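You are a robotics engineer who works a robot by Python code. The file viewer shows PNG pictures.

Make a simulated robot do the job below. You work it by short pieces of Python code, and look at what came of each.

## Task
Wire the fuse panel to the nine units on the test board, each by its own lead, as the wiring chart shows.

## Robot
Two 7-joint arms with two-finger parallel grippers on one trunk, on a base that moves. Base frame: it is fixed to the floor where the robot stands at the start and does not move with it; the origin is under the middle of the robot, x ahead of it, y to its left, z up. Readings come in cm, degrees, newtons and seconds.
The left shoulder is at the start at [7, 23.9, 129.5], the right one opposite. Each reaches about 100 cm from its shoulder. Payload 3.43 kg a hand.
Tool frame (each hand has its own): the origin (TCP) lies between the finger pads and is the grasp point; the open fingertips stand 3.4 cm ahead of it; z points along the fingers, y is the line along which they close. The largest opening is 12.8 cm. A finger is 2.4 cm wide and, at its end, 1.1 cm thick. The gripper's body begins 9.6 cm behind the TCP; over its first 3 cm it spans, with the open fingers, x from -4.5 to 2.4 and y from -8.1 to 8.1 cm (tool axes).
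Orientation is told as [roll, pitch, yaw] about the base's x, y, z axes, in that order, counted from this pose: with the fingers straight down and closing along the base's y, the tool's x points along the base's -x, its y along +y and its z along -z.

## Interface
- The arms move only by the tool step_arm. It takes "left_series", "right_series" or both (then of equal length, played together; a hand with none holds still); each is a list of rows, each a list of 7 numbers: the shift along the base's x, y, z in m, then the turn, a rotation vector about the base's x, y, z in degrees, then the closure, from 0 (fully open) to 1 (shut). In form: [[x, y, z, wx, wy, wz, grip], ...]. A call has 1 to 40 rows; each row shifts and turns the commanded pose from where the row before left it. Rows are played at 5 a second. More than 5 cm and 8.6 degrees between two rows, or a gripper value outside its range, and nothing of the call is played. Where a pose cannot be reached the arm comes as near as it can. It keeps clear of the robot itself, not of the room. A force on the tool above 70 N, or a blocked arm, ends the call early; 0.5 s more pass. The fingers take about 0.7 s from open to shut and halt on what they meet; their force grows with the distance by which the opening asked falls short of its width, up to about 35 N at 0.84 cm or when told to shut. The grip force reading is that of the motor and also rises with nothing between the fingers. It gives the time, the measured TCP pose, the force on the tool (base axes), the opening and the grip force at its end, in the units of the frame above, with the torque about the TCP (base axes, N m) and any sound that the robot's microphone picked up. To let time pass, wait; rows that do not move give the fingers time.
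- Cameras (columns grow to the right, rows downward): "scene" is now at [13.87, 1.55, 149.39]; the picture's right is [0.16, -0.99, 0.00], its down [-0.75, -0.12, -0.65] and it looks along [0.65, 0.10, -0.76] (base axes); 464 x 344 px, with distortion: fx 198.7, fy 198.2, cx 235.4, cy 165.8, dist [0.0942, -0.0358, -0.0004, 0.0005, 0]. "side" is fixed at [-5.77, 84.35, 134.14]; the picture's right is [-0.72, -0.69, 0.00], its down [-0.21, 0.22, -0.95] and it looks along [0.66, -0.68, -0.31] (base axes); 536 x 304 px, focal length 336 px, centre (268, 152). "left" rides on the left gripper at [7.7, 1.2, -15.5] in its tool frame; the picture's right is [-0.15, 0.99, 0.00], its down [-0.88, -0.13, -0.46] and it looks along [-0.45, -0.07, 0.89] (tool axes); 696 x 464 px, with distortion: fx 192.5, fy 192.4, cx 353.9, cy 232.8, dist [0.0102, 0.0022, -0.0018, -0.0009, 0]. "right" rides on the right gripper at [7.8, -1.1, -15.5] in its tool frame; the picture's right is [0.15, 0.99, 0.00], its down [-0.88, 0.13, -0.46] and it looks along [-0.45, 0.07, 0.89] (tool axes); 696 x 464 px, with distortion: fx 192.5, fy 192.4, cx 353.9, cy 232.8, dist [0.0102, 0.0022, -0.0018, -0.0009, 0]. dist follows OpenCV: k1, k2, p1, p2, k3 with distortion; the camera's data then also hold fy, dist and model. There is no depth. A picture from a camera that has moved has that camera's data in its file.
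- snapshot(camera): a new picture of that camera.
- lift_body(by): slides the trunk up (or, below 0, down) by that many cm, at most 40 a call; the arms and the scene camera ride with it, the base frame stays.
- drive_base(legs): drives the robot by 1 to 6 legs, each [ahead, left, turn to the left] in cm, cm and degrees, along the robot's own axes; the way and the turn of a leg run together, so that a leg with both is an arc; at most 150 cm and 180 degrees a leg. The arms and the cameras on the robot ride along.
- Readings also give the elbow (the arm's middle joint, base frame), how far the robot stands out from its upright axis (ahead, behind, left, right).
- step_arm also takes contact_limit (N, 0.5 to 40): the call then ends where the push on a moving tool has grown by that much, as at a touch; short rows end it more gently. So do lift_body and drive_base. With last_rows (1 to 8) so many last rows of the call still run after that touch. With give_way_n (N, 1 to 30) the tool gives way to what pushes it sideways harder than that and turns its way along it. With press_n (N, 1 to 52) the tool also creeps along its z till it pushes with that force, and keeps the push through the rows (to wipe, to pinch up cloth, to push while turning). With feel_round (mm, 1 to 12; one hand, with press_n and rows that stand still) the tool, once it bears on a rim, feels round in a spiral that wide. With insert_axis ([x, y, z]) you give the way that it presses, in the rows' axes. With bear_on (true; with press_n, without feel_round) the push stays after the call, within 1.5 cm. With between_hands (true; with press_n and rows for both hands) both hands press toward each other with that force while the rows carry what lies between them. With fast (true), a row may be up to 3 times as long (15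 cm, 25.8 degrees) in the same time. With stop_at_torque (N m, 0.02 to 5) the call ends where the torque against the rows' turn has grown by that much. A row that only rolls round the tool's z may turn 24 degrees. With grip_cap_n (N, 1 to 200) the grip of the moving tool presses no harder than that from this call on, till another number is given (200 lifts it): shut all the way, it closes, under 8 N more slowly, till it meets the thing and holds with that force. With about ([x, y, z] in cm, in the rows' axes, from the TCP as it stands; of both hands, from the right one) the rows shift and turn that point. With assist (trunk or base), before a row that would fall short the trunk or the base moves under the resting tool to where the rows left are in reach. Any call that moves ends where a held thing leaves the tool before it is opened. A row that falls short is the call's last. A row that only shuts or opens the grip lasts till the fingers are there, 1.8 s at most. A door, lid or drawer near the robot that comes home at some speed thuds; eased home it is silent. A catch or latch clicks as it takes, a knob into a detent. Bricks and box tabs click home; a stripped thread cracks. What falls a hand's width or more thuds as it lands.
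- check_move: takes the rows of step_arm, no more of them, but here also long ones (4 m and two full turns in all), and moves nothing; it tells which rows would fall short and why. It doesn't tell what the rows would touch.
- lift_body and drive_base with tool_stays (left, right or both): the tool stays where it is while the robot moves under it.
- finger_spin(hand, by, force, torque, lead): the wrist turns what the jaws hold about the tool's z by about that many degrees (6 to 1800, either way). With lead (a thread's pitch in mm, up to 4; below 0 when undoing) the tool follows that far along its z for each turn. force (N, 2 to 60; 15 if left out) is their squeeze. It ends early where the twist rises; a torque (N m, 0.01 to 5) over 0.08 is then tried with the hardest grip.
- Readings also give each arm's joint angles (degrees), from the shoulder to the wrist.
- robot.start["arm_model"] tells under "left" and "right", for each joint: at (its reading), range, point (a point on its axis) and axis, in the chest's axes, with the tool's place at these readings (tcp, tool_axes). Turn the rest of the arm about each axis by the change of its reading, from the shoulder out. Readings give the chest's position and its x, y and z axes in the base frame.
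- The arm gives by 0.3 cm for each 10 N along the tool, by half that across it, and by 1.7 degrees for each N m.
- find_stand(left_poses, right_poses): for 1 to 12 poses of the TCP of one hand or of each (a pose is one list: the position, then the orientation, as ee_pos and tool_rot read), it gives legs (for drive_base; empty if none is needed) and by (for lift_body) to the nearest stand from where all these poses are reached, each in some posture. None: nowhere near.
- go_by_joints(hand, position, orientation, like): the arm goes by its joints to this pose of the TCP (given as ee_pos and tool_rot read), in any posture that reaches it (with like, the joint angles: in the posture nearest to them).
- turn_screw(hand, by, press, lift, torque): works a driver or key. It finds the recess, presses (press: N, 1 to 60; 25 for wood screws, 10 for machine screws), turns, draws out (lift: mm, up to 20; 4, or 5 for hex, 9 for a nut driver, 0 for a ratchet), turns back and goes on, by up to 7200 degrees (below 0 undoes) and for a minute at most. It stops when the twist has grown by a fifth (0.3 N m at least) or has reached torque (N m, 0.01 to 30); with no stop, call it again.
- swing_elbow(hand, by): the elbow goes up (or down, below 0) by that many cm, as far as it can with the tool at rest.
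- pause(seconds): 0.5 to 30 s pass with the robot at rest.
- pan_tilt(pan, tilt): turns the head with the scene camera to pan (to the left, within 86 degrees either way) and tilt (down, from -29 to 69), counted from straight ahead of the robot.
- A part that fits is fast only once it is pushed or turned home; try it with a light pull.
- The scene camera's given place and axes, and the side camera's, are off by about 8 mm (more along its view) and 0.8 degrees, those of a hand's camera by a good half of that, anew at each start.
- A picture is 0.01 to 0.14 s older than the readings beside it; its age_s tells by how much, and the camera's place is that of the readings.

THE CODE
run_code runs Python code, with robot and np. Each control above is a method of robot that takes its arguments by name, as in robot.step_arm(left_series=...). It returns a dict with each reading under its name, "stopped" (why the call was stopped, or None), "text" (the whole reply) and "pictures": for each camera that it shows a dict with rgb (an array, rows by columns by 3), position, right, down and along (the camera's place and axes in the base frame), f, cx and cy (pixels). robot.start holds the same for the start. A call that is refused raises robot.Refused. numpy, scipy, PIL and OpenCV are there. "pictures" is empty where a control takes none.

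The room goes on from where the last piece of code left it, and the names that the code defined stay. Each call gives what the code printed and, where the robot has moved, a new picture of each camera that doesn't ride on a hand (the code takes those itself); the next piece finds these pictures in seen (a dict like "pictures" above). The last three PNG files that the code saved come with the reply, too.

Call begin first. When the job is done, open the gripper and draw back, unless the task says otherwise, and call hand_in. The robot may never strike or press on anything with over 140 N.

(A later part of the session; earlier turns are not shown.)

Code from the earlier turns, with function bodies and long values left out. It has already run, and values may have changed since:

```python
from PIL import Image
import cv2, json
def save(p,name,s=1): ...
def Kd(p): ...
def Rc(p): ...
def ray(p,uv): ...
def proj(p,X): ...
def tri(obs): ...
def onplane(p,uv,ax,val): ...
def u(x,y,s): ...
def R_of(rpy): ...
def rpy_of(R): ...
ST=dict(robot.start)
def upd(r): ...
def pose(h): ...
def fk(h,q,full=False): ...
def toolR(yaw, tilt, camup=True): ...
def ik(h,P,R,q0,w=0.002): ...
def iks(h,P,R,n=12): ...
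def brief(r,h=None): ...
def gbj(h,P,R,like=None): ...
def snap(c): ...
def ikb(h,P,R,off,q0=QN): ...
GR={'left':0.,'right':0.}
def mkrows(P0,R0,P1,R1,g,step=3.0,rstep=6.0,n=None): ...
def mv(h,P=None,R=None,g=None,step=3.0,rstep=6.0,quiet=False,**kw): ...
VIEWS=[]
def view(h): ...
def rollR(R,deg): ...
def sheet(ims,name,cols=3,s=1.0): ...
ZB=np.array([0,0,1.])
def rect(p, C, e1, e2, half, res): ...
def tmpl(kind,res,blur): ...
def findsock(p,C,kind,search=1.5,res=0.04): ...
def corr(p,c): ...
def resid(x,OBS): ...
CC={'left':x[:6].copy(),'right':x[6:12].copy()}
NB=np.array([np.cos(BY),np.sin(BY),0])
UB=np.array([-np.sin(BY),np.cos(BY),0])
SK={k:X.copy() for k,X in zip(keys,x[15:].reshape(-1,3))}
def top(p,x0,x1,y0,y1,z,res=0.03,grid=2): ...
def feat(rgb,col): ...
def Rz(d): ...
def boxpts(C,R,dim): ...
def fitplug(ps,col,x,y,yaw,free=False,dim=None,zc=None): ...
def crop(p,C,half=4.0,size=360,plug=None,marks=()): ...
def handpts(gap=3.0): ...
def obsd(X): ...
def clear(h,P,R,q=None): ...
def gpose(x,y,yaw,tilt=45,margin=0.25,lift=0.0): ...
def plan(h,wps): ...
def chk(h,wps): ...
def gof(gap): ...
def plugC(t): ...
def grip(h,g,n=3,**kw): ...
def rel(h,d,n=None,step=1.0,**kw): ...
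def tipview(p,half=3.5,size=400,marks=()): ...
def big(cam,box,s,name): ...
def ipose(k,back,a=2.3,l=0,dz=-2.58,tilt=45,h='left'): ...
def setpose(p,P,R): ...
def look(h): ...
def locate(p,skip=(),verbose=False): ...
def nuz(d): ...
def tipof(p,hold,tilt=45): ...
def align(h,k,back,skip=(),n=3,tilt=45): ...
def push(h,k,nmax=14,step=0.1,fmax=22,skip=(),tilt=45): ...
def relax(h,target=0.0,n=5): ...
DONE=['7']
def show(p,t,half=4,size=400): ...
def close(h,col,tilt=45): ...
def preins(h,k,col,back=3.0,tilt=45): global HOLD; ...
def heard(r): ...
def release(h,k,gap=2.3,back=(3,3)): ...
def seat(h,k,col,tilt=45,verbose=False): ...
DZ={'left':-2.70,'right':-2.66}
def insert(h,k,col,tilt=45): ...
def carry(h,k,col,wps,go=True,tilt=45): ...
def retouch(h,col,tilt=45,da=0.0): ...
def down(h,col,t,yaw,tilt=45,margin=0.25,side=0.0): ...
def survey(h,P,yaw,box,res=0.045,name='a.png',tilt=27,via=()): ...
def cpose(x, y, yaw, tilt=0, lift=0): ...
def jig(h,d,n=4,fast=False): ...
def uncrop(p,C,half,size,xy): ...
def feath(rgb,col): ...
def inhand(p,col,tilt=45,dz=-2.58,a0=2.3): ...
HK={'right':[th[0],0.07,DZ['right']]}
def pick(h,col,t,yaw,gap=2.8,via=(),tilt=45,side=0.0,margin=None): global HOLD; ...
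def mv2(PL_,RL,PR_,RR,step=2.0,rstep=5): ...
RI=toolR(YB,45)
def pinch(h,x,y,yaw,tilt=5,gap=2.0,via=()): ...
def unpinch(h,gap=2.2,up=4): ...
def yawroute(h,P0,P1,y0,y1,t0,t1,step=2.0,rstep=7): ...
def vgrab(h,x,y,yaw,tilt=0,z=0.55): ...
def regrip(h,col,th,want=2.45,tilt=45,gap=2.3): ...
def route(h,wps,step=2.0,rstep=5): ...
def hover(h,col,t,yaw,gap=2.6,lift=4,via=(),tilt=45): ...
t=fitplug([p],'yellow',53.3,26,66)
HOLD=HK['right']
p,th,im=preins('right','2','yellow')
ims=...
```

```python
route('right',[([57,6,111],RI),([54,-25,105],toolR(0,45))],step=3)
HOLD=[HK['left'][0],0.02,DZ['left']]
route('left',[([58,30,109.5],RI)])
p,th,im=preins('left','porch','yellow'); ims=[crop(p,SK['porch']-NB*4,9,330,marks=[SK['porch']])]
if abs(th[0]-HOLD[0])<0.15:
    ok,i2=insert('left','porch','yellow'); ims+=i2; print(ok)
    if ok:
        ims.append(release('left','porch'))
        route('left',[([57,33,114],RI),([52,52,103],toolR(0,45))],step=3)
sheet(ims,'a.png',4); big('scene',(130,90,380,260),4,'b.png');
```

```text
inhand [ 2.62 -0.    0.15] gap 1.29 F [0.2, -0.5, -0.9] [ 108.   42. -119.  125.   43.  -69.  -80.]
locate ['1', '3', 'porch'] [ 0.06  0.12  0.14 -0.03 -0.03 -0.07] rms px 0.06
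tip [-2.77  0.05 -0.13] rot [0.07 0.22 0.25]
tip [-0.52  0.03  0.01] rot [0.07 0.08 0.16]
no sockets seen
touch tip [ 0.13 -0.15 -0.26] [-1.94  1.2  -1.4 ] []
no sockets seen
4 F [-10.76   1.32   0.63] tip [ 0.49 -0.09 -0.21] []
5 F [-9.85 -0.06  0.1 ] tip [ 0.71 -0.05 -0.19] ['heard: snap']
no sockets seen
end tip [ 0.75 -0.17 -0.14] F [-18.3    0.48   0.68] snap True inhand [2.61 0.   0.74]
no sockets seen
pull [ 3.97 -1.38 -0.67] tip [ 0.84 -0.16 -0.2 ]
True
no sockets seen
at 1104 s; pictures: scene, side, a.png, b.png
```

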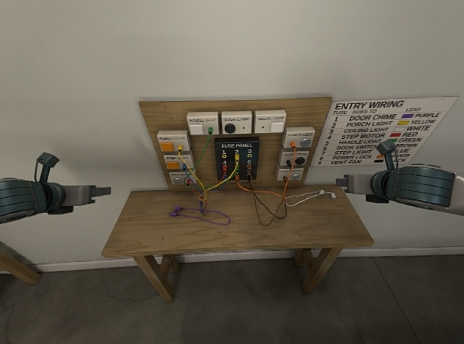

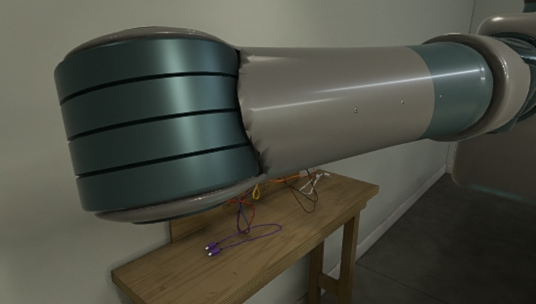

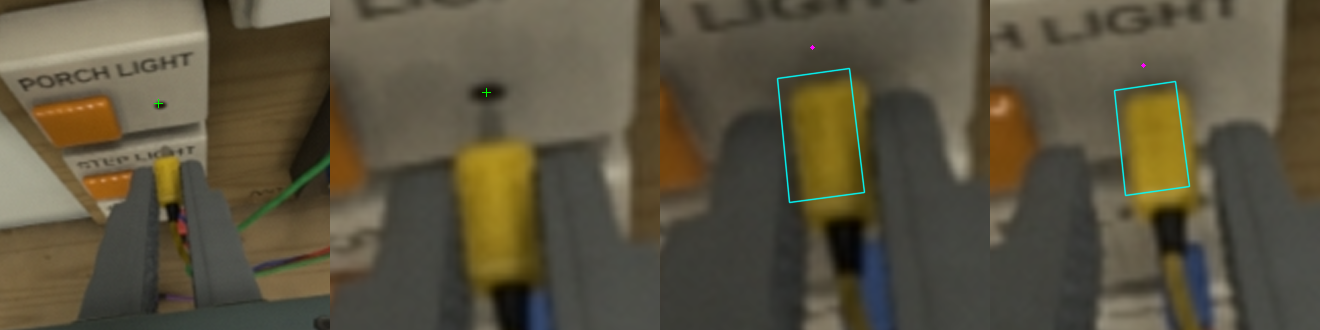

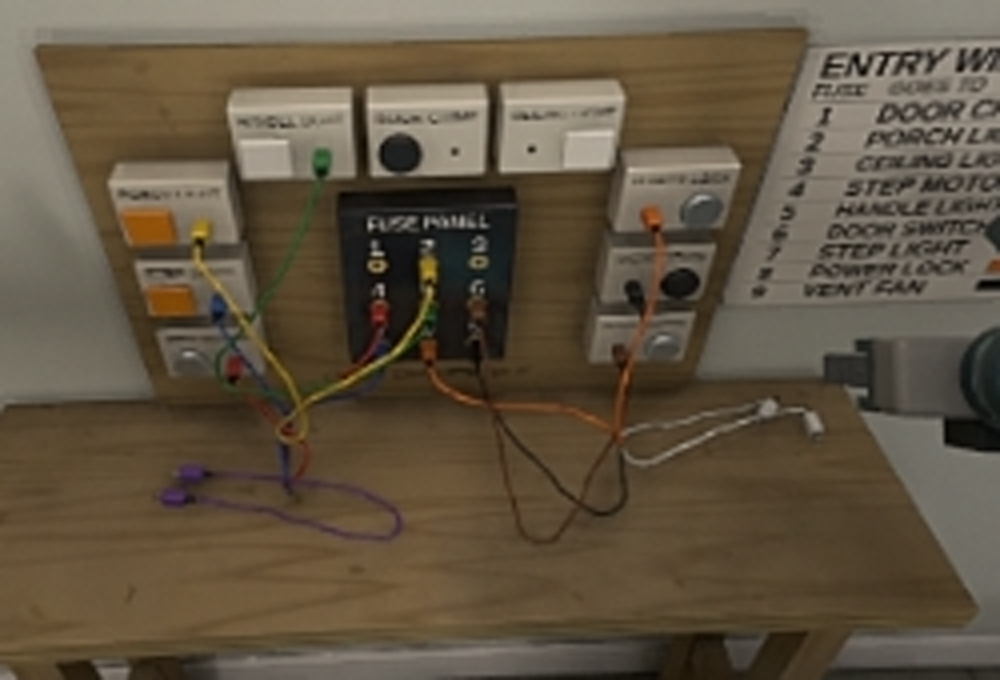

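```python
p=survey('right',[54,-22,86],0,(52,79,-42,-2),0.035,tilt=35)
```

```text
at 1106 s; pictures: scene, side, a.png
```

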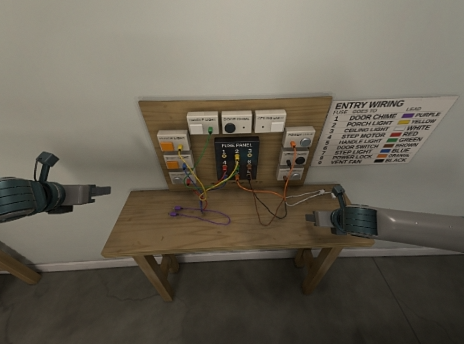

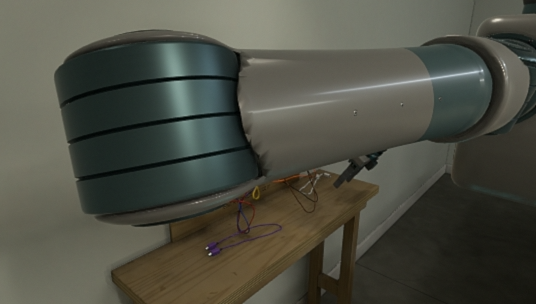

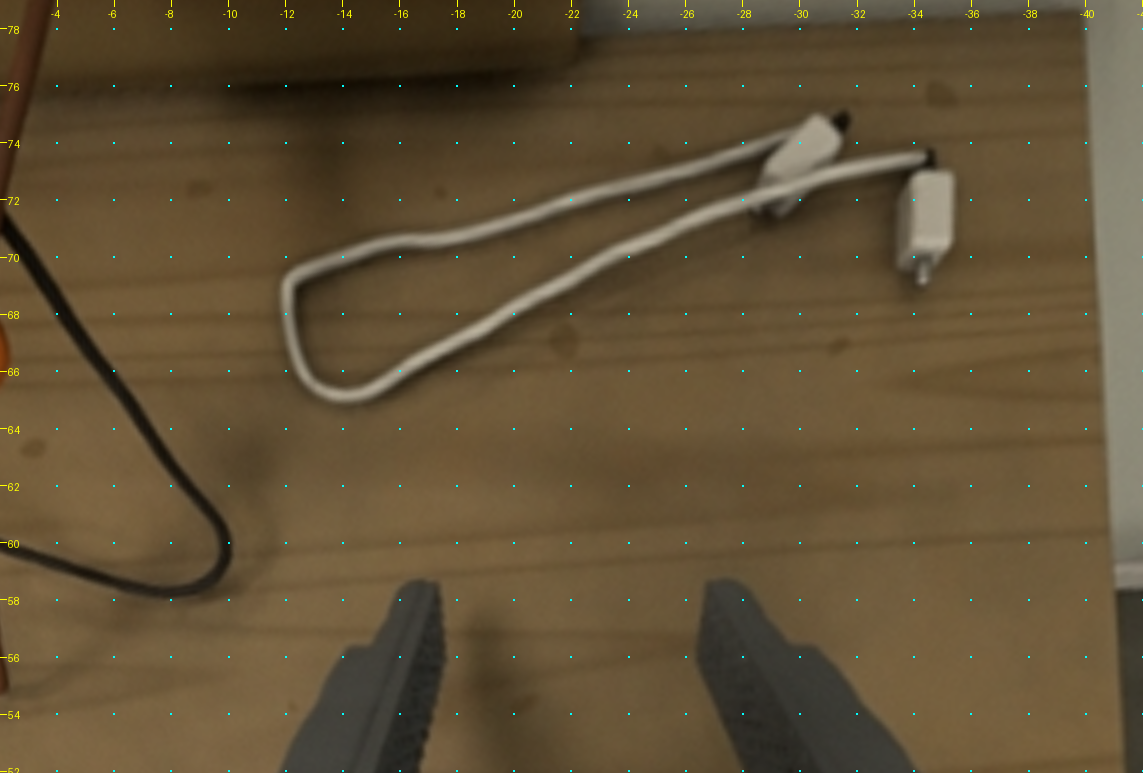

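```python
via=[cpose(64,-19,20,40,4)]
plan('right',via+[cpose(67.3,-12.2,20,40,4),cpose(67.3,-12.2,20,40,0),cpose(62,-16,10,40,0.5),cpose(49,-13,-25,35,0.4)])
g=pinch('right',67.2,-12.25,20,40,gap=1.8,via=via)
ims=[crop(look('right'),[66,-14,78.3],9,400)]
if 0.2<g<0.5:
    route('right',[cpose(66.5,-12.8,20,40,0.6),cpose(61,-16,10,40,0.8),cpose(54,-15,-15,35,0.8),cpose(49,-12,-30,30,0.4)],step=0.8)
    print(ST['right_finger_gap'])
    unpinch('right')
    p=survey('right',[48,-22,87],0,(45,78,-42,-2),0.04,'b.png')
sheet(ims,'a.png',1)
```

```text
[ 62.8 -19.4  85.4] [  68.   54. -100.  105.   31.  -39. -119.] err 0.0 {'fing': 5.5, 'body': 9.6, 'tab': 11.8, 'arm': 16.7}
   [ 66.1 -12.6  85.4] [  68.   45.  -99.  100.   31.  -44. -117.] err 0.0 {'fing': 2.2, 'body': 5.8, 'tab': 11.8, 'arm': 12.9}
   [ 66.1 -12.6  81.4] [  64.   43.  -99.   96.   28.  -41. -116.] err 0.0 {'fing': 2.7, 'body': 5.8, 'tab': 7.8, 'arm': 12.9}
   [ 60.8 -16.2  81.9] [  59.   49.  -96.  107.   19.  -52. -104.] err 0.0 {'fing': 5.9, 'body': 6.8, 'tab': 7.9, 'arm': 14.0}
   [ 48.1 -12.6  81.9] [ 48.  39. -89. 122.  16. -98. -71.] err 0.0 {'fing': 11.1, 'body': 14.3, 'tab': 8.4, 'arm': 15.4}
{'fing': 5.0, 'body': 5.9, 'tab': 7.8, 'arm': 13.6}
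touch -0.03
gap 0.28
0.28
at 1129 s; pictures: scene, side, b.png, a.png
```

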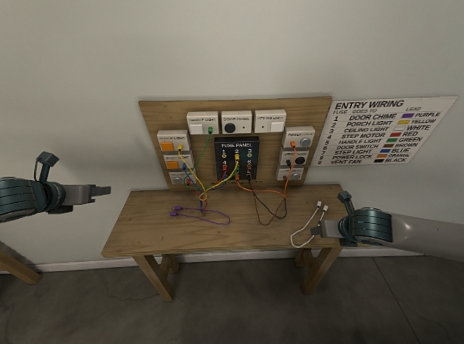

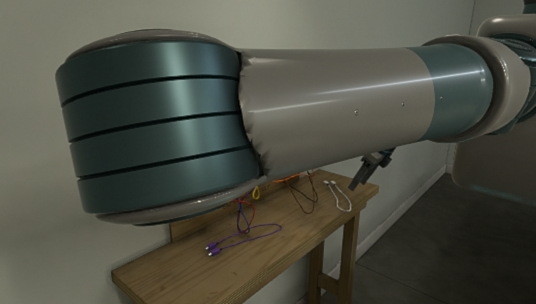

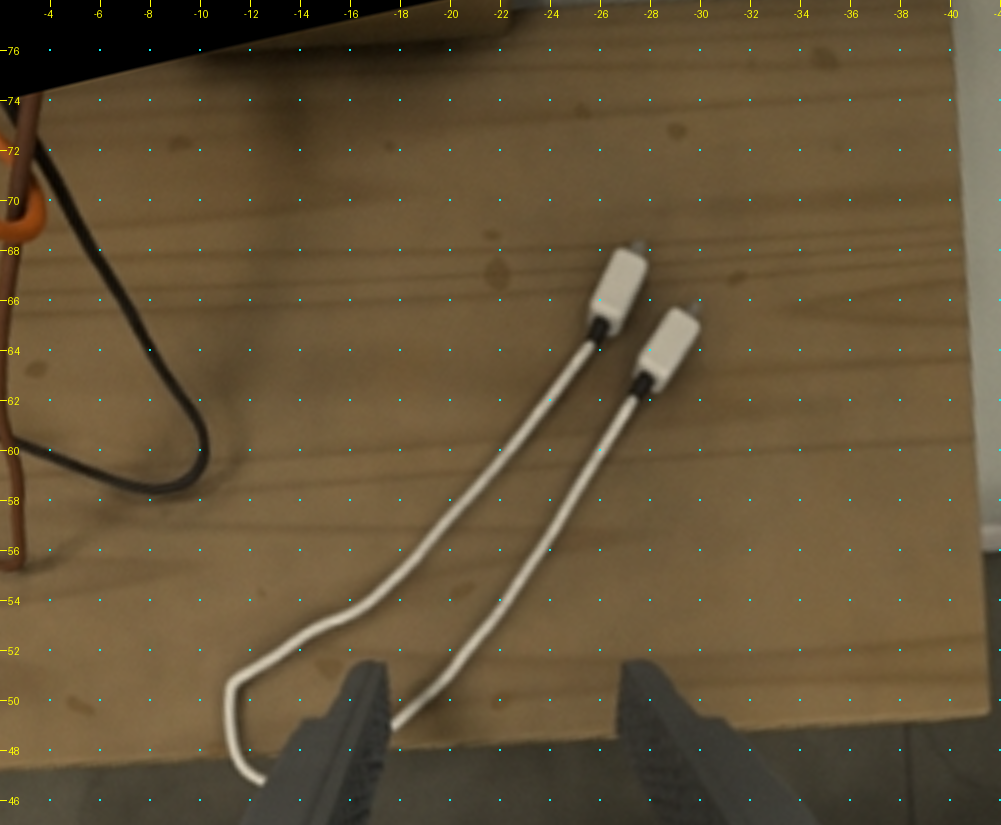

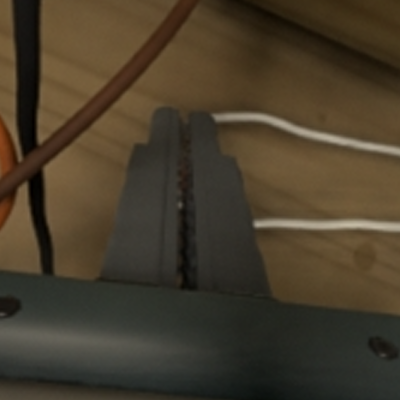

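```python
t=fitplug([p],'white',64,-28.7,-30); t1=fitplug([p],'white',66.3,-26.7,-25); print(t,t1)
ims=pick('right','white',t,-28,2.2,side=-0.15)
sheet(ims,'a.png',4)
```

```text
[ 63.72 -28.5  -35.56] [ 66.   -26.58 -26.96]
{'fing': 8.3, 'body': 11.1, 'tab': 10.7, 'arm': 17.0} [ 53.  50. -83. 108.  14. -80. -81.]
plug [ 63.73 -28.49 -34.11]
touch 0.89 [-0.1, 0.2, 0.3] True
touch 0.87 [0.3, 1.0, 0.5] True
touch 0.84 [-0.4, 0.6, 0.3] True
gap 1.28 gf 35.2 F [-0.1, 0.1, -0.3] z 82.27 inhand [2.18 0.   0.  ]
gap 1.27 gf 34.9 F [-1.1, -1.0, 0.9] z 82.16 inhand [2.54 0.   0.  ]
at 1142 s; pictures: scene, side, a.png
```

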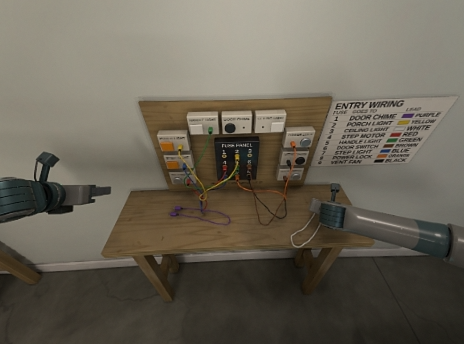

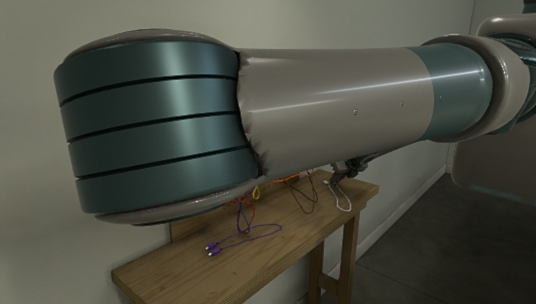

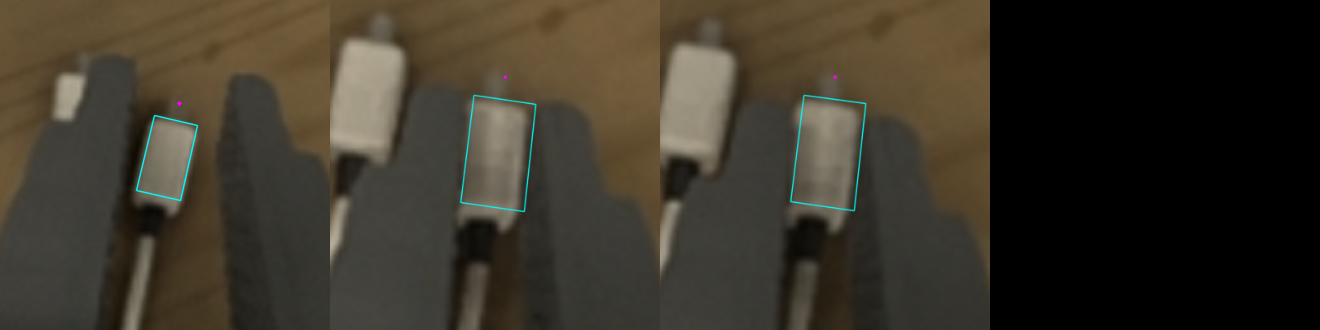

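```python
rel('right',[0,0,0.2],n=1); rel('right',[-1.2,-2.2,0],n=4); rel('right',[0,0,-0.2],n=1)
grip('right',gof(2.3),3)
for i in range(2):
    r=rel('right',[0,0,-1.3],step=0.1,contact_limit=3.5); print(r['right_ee_pos'][2],r['right_contact_force'])
rel('right',[0,0,0.08],n=1)
th,im=close('right','white'); ims=[im]
if not 2.46<th[0]<2.78 and 1.8<th[0]<3.6: th,im=regrip('right','white',th,2.5); ims.append(im)
sheet(ims,'a.png',2)
```

```text
81.23 [-0.1, -0.3, 0.3]
81.23 [0.8, 0.4, -0.3]
gap 1.3 gf 34.9 F [0.8, 0.0, 0.0] z 81.33 inhand [3.08 0.   0.  ]
gap 1.26 gf 35.3 F [0.6, -0.1, -0.7] z 81.45 inhand [2.54 0.   0.  ]
at 1154 s; pictures: scene, side, a.png
```

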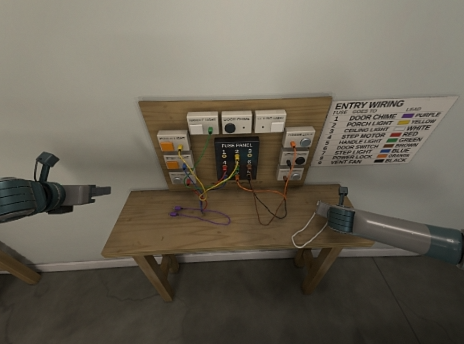

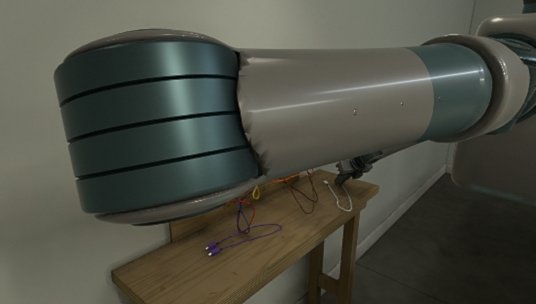

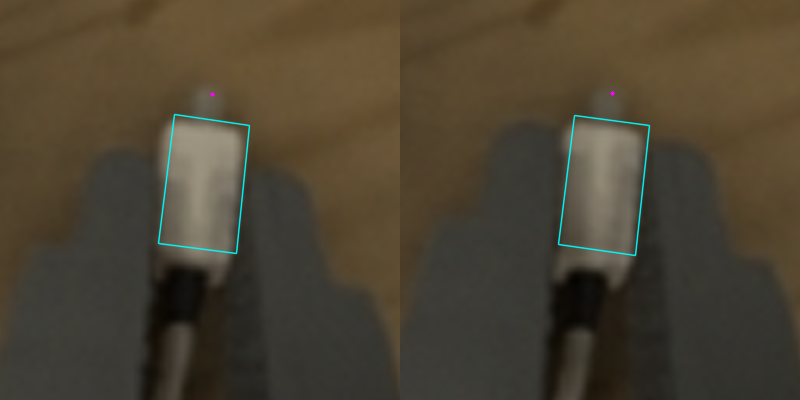

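```python
HOLD=[2.54,0.04,DZ['right']]
ok,ims=carry('right','3','white',[([58,-28,90],toolR(-15,45)),([53,-18,100],toolR(0,45)),([54,-5,105],RI),([57,3.5,104.2],RI)],go=False)
ok,i2=insert('right','3','white'); ims+=i2; print(ok)
if ok:
    ims.append(release('right','3'))
    route('right',[([56,2,111],RI),([54,-24,105],toolR(0,45))],step=3)
    big('scene',(150,90,380,260),4,'c.png')
    p=survey('right',[48,-26,87],0,(45,78,-42,-2),0.05,'b.png')
sheet(ims,'a.png',4)
```

```text
inhand [2.54 0.   0.  ] gap 1.26 F [0.4, -0.7, 0.3] [ 72.  24. -81. 115.  31. -92. -99.]
locate ['1', '3', 'ceiling'] [ 0.04 -0.01 -0.05 -0.   -0.   -0.03] rms px 0.02
tip [-3.13  0.01 -0.03] rot [-0.17  0.06  0.08]
tip [-0.28 -0.07 -0.03] rot [ 0.   -0.18  0.08]
tip [-0.35 -0.03 -0.04] rot [-0.01 -0.14  0.12]
touch tip [ 0.37 -0.04 -0.11] [-1.3   0.07 -4.6 ] []
4 F [-11.56  -0.92  -0.85] tip [ 0.59 -0.04 -0.12] []
5 F [-9.09  0.5  -1.34] tip [ 0.89 -0.03 -0.12] ['heard: snap']
end tip [ 1.   -0.03 -0.13] F [-15.42  -1.44   0.85] snap True inhand [2.51 0.   0.  ]
pull [2.1  0.76 0.14] tip [ 0.99 -0.04 -0.12]
True
at 1194 s; pictures: scene, side, c.png, b.png, a.png
```

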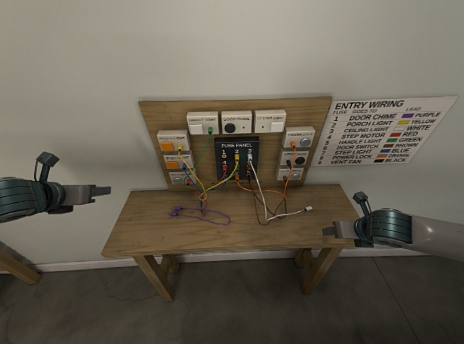

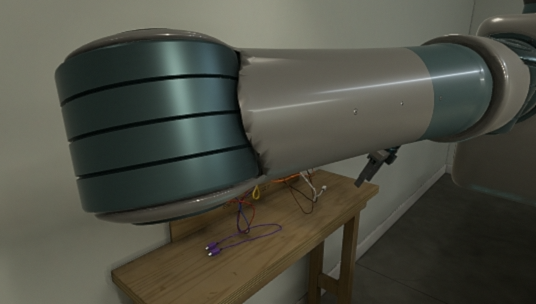

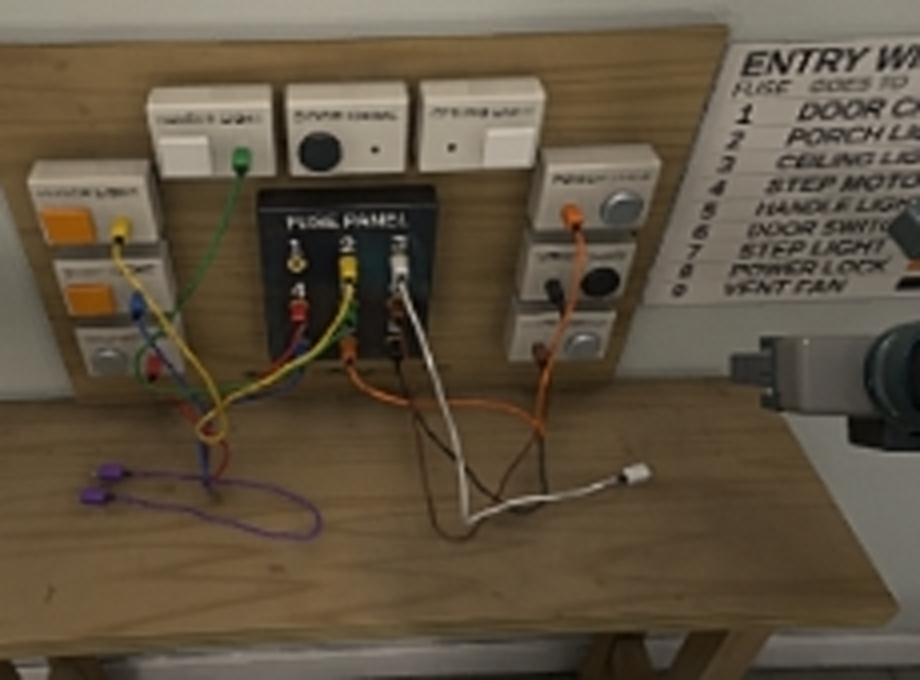

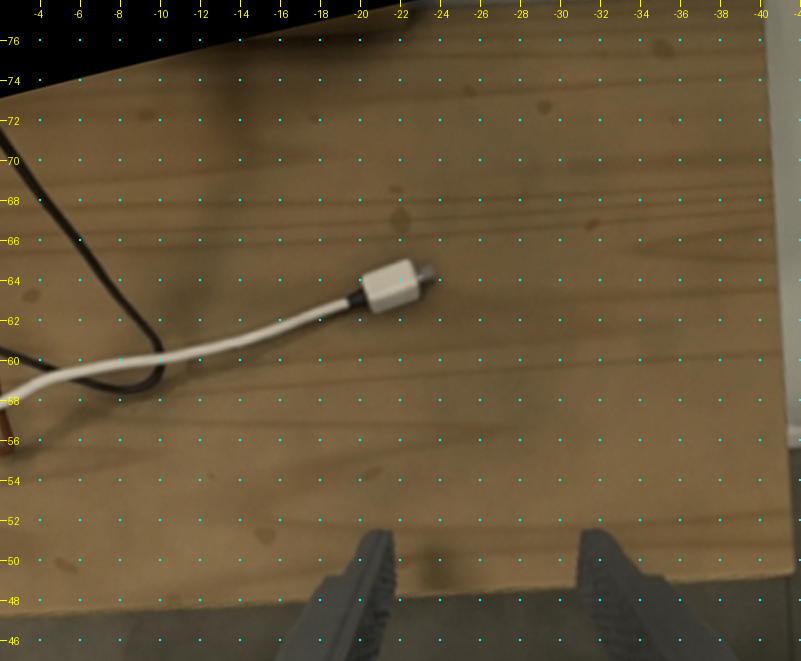

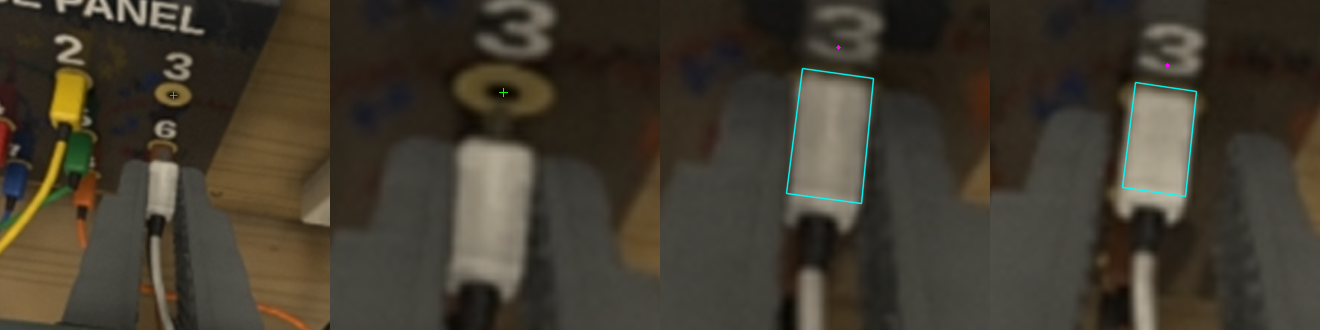

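```python
t=fitplug([p],'white',63.5,-21.3,-70); print(t)
ims=pick('right','white',t,-40,3.0)
sheet(ims,'a.png',4)
```

```text
[ 63.41 -21.6  -65.42]
{'fing': 6.0, 'body': 8.6, 'tab': 11.0, 'arm': 15.6} [ 54.  37. -83. 104.  15. -97. -72.]
plug [ 63.52 -21.52 -70.43]
touch -0.03 [-0.1, -0.4, 2.9] True
gap 1.32 gf 35.0 F [-0.8, -0.8, 0.1] z 81.24 inhand [3.08 0.   0.  ]
gap 1.29 gf 31.3 F [0.3, 1.1, 0.1] z 81.32 inhand [2.96 0.   0.  ]
gap 1.27 gf 35.3 F [0.5, 0.8, 2.6] z 81.45 inhand [3.05 0.   0.  ]
at 1209 s; pictures: scene, side, a.png
```

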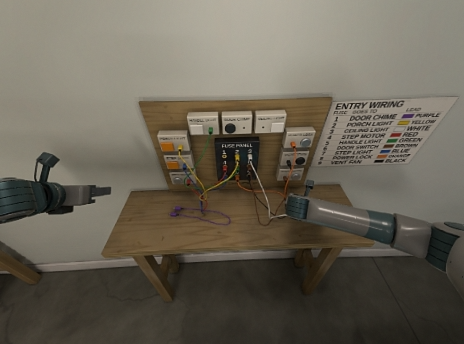

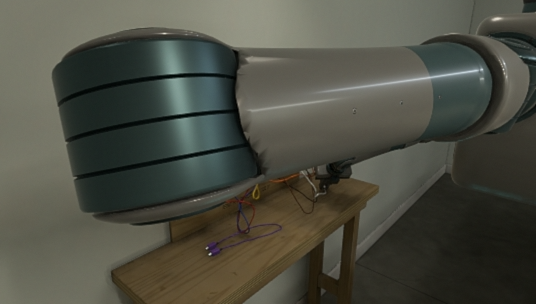

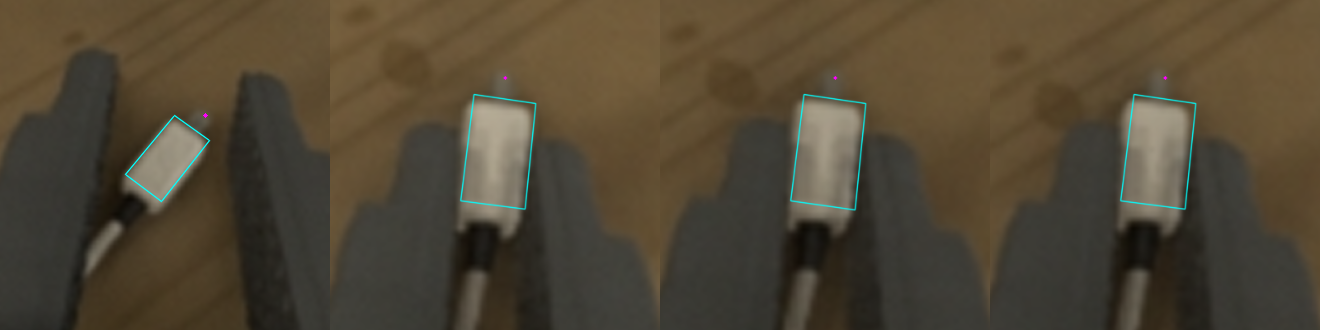

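```python
P,R=pose('right')
mv('right',P+[0,0,0.4],R,quiet=True)
tt=P+Rz(-40)[:,0]*3.05
G,RG=gpose(tt[0]-1.0,tt[1]-4.0,-62,margin=3.05+1.2-3.253)
mv('right',G+[0,0,0.5],RG,step=0.8,quiet=True)
r=rel('right',[0,0,-0.9],step=0.1,contact_limit=3.5); print(r['right_ee_pos'][2],r['right_contact_force']); rel('right',[0,0,0.08],n=1)
th,im=regrip('right','white',[3.05],2.5); ims=[im]
if not 2.46<th[0]<2.78 and 1.8<th[0]<3.6: th,im=regrip('right','white',th,2.5); ims.append(im)
sheet(ims,'a.png',2)
```

```text
81.31 [0.1, 0.1, -0.1]
gap 1.3 gf 35.2 F [0.0, -0.1, -1.2] z 81.49 inhand [2.42 0.   0.  ]
gap 1.29 gf 35.1 F [-0.4, -1.0, 0.5] z 81.45 inhand [2.21 0.   0.  ]
at 1220 s; pictures: scene, side, a.png
```

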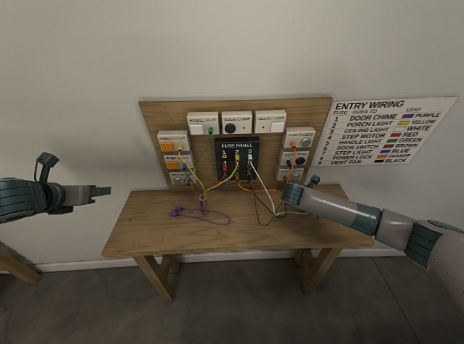

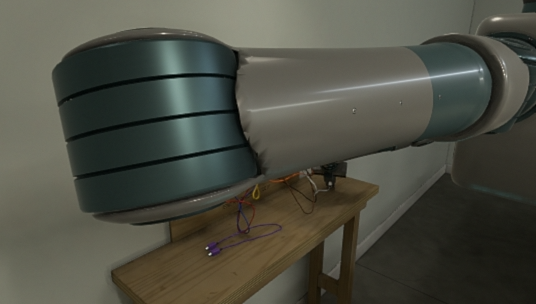

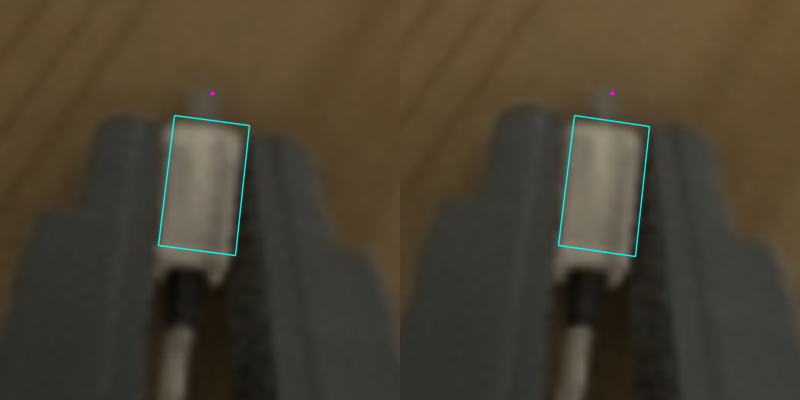

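```python
rel('right',[0,0,-0.06],n=1)
th,im=regrip('right','white',th,2.8); ims=[im]
if 2.46<th[0]<2.8:
    HOLD=[th[0],0.06,DZ['right']]
    wps=[([56,-22,88],toolR(-30,45)),([52,-14,99],toolR(0,45)),([55,-5,110],RI),([58,-0.5,116.6],RI)]
    plan('right',wps+[ipose('ceiling',0,h='right')])
    ok,i2=carry('right','ceiling','white',wps,go=False); ims+=i2
    big('scene',(150,90,380,260),3,'b.png')
sheet(ims,'a.png',2)
```

```text
gap 1.3 gf 34.9 F [-0.1, -0.1, 0.3] z 81.39 inhand [2.57 0.   0.  ]
   [ 56 -22  88] [ 52.  47. -84. 120.  13. -95. -76.] err 0.0 {'fing': 8.4, 'body': 6.9, 'tab': 8.0, 'arm': 12.3}
   [ 52 -14  99] [ 62.  52. -85. 139.  21. -88. -94.] err 0.0 {'fing': 12.5, 'body': 17.5, 'tab': 15.4, 'arm': 22.3}
   [ 55  -5 110] [  75.   37.  -78.  136.   38. -100.  -95.] err 0.0 {'fing': 13.0, 'body': 20.8, 'tab': 26.7, 'arm': 26.5}
   [ 58.   -0.5 116.6] [  82.   29.  -74.  128.   46. -103.  -96.] err 0.0 {'fing': 9.7, 'body': 18.7, 'tab': 36.7, 'arm': 24.5}
   [ 68.4   0.1 116.7] [  83.   27.  -74.  109.   44.  -92. -108.] err 0.0 {'fing': -0.8, 'body': 9.1, 'tab': 42.2, 'arm': 16.3}
inhand [2.57 0.   0.  ] gap 1.29 F [-0.4, 0.8, 0.5] [  82.   29.  -73.  118.   45.  -97. -104.]
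at 1235 s; pictures: scene, side, b.png, a.png
```

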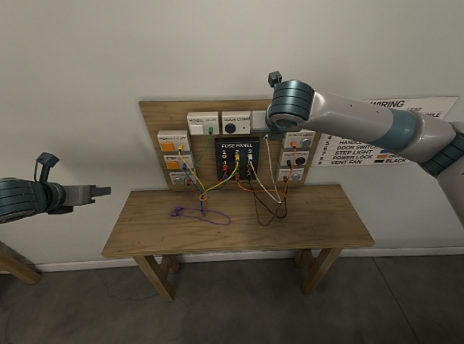

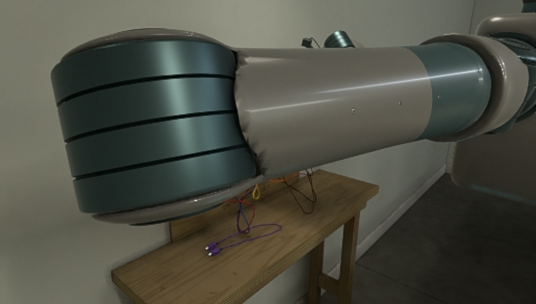

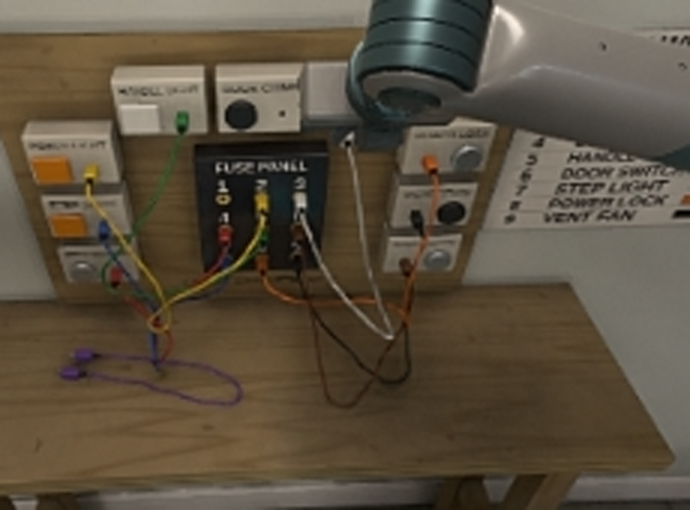

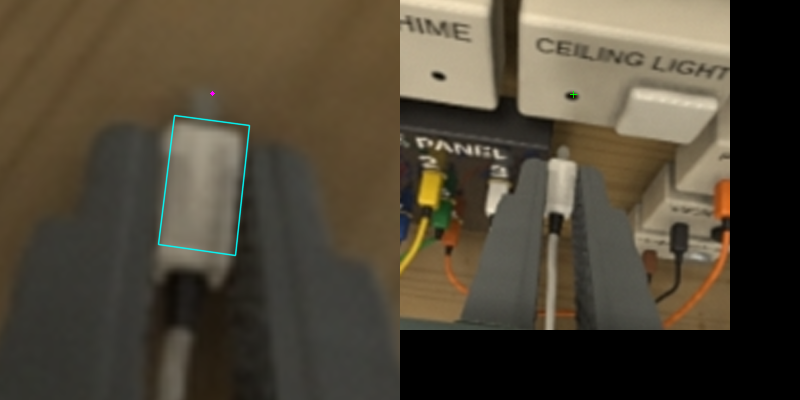

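```python
p=locate(look('right'),DONE)
ims=[]
for q,k in((p,'ceiling'),(corr(VIEWS[2],CC['right']),'ceiling'),(p,'chime'),(corr(VIEWS[2],CC['right']),'chime')):
    im=rect(q,SK[k],-UB,ZB,(5,3),0.03).copy()
    for d in range(-4,5): cv2.line(im,(int(167+d/0.03),90),(int(167+d/0.03),110),(255,0,0),1)
    ims.append(im)
sheet(ims,'a.png',2)
```

```text
at 1235 s; pictures: a.png
```

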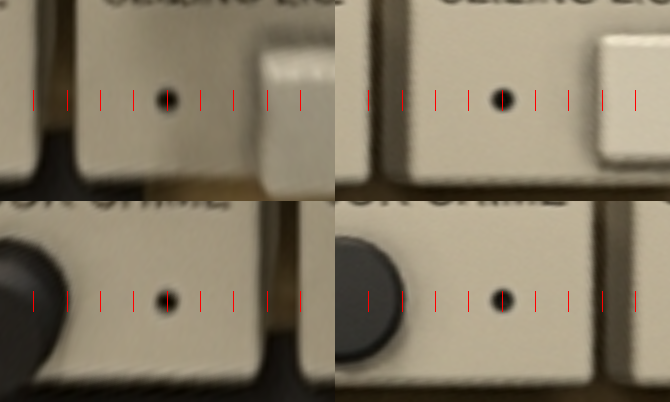

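```python
HOLD=[2.5,0.04,-2.55]
ok,ims=insert('right','ceiling','white'); print(ok)
if ok:
    ims.append(release('right','ceiling',gap=2.1))
    route('right',[([57,-3,120],RI),([54,-26,106],toolR(0,45))],step=3)
    p=survey('left',[47,26,87],10,(44,72,4,44),0.04,'b.png',via=[([49,40,94],toolR(5,35))])
sheet(ims,'a.png',4)
```

```text
locate ['chime', 'ceiling'] [ 0.11 -0.05 -0.    0.01 -0.01 -0.08] rms px 0.08
tip [-3.02  0.04  0.01] rot [-0.12 -0.08  0.04]
tip [-0.4  -0.02 -0.02] rot [-0.06 -0.09  0.52]
touch tip [ 0.32 -0.06 -0.11] [-0.14 -0.79 -0.7 ] []
4 F [-11.94  -1.23  -0.98] tip [ 0.53 -0.07 -0.06] []
5 F [-9.45 -0.68 -0.89] tip [ 0.8  -0.12  0.07] ['heard: snap']
end tip [ 0.9  -0.09 -0.02] F [-17.25  -1.17  -0.94] snap True inhand [2.51 0.   0.  ]
pull [2.12 0.78 0.6 ] tip [ 0.94 -0.07 -0.09]
True
at 1270 s; pictures: scene, side, b.png, a.png
```

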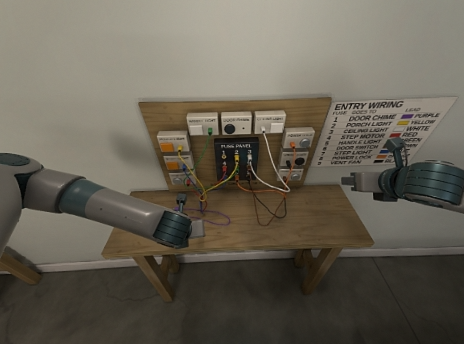

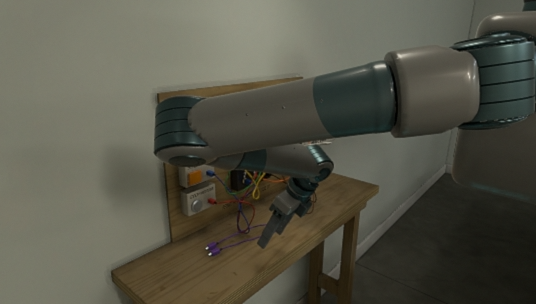

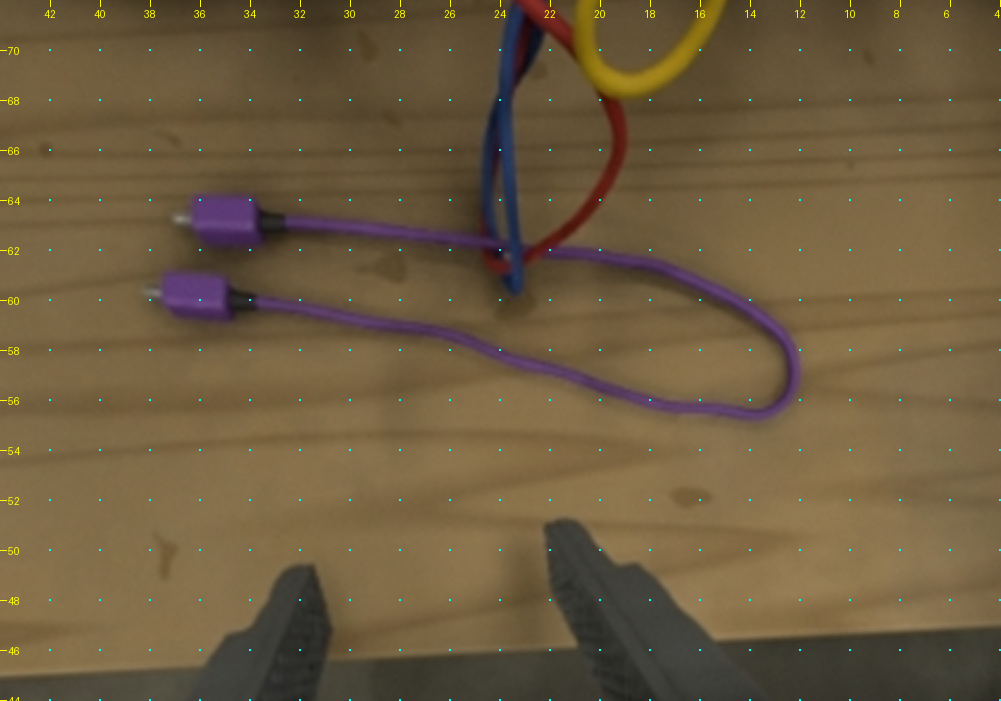

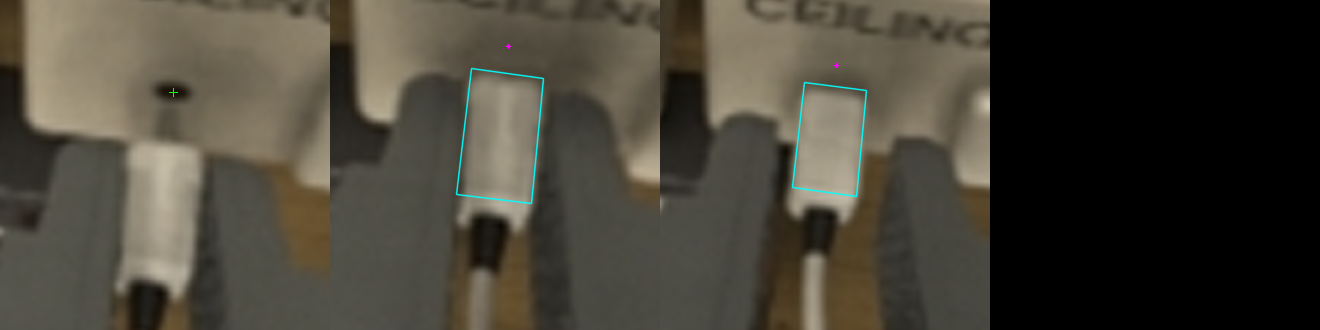

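```python
t=fitplug([p],'purple',60,36,84); print(t)
route('left',[([49,42,96],toolR(0,40)),([52,60,103],toolR(0,45))],step=3)
wps=[([49,0,97],toolR(10,45)),([48,27,88],toolR(45,45))]
plan('right',wps+[gpose(t[0],t[1],58,lift=4),gpose(t[0],t[1],58)])
route('right',wps,step=3)
ims=pick('right','purple',t,58,2.7,side=0.1)
sheet(ims,'a.png',4)
```

```text
[59.92 35.89 84.85]
   [49  0 97] [ 59.  33. -88. 137.  16. -97. -95.] err 0.0 {'fing': 15.6, 'body': 22.9, 'tab': 23.4, 'arm': 27.3}
   [48 27 88] [  59.    8.  -98.  107.   17.  -66. -114.] err 0.0 {'fing': 17.3, 'body': 21.1, 'tab': 13.6, 'arm': 21.2}
   [58.7 33.9 85.3] [  67.   -1. -102.   76.   39.  -36. -136.] err 0.0 {'fing': 6.6, 'body': 7.1, 'tab': 10.9, 'arm': 13.4}
   [58.7 33.9 81.3] [  64.   -2. -103.   71.   37.  -32. -137.] err 0.0 {'fing': 6.7, 'body': 7.1, 'tab': 6.9, 'arm': 12.9}
{'fing': 6.6, 'body': 7.2, 'tab': 10.9, 'arm': 13.9} [  68.   -1. -103.   78.   38.  -36. -134.]
plug [60.16 36.15 85.92]
touch -0.08 [-0.6, -0.2, 1.5] True
gap 1.3 gf 34.7 F [0.7, -0.1, -0.7] z 81.32 inhand [2.22 0.04 0.27]
gap 1.27 gf 35.2 F [-0.1, -0.7, 2.3] z 81.42 inhand [2.61 0.07 1.24]
at 1294 s; pictures: scene, side, a.png
```

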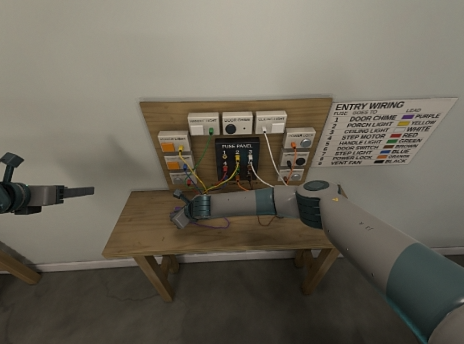

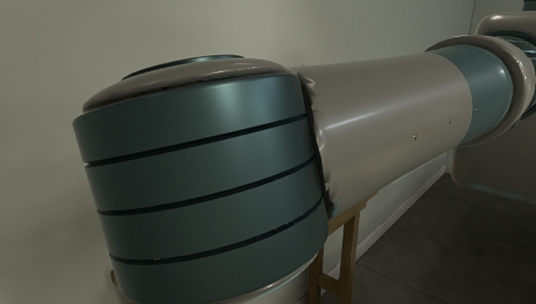

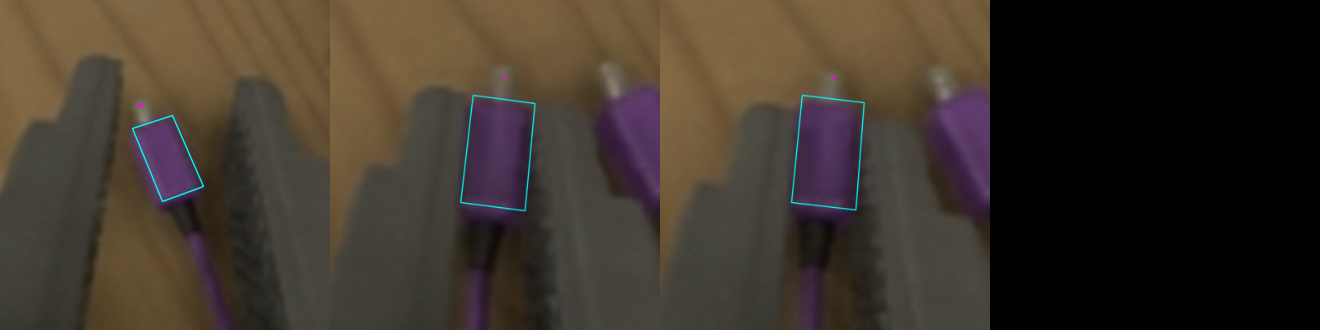

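```python
rel('right',[-1,0,1.5])
route('right',[([50,29,87],toolR(45,45)),([49,14,93],toolR(20,45)),([50,-6,93],RI)],step=1.5)
GR['left']=gof(8); route('left',[([49,38,88],toolR(-35,50))],step=3)
ims=[crop(look('left'),[60,22,81],15,450)]
for P in([50,-12,93],[50,-17,93]):
    mv('right',P,RI,step=0.7,quiet=True,contact_limit=4); ims.append(crop(look('left'),[60,22,81],15,450)); print(ST['right_contact_force'])
sheet(ims,'a.png',3)
```

```text
[-0.2, -0.4, -0.2]
[-0.2, -0.3, 0.0]
at 1312 s; pictures: scene, side, a.png
```

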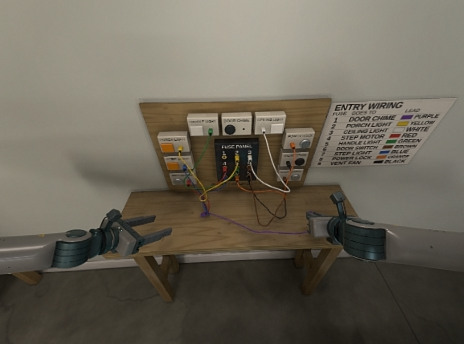

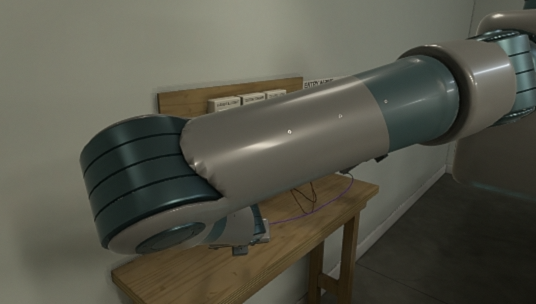

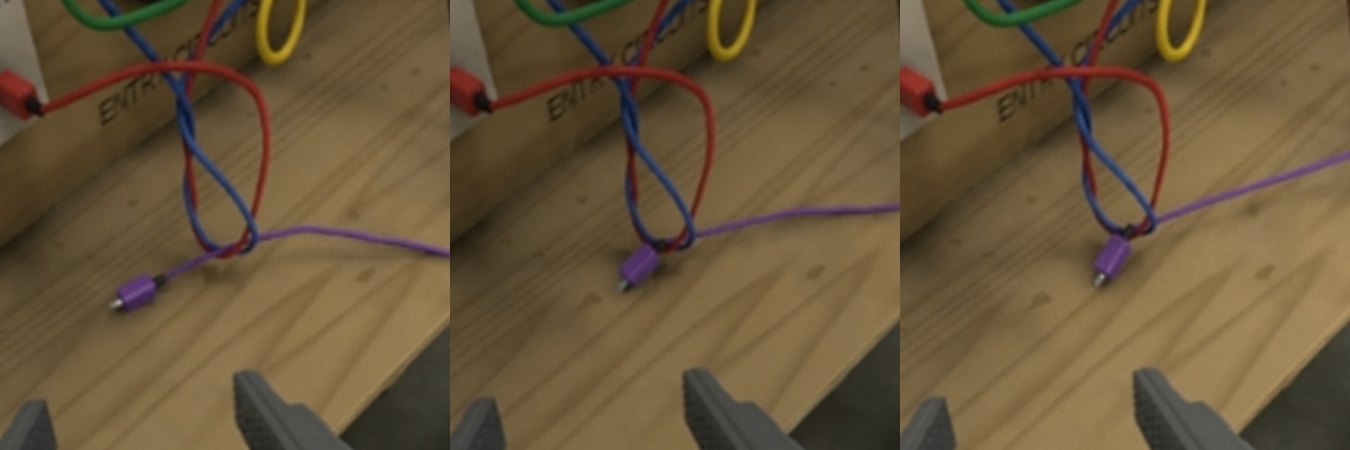

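```python
ims=[]
for P in([50,-20,92],[50,-23,91],[50,-26,90]):
    r=mv('right',P,RI,step=0.4,quiet=True,contact_limit=3); robot.pause(seconds=0.5); ims.append(crop(look('left'),[60,19,82],15,450)); print(ST['right_contact_force'])
    if r['stopped']: break
sheet(ims,'a.png',3)
```

```text
[0.0, 0.7, -0.8]
[-0.5, 0.0, 0.4]
[0.8, 1.3, -0.1]
at 1320 s; pictures: scene, side, a.png
```

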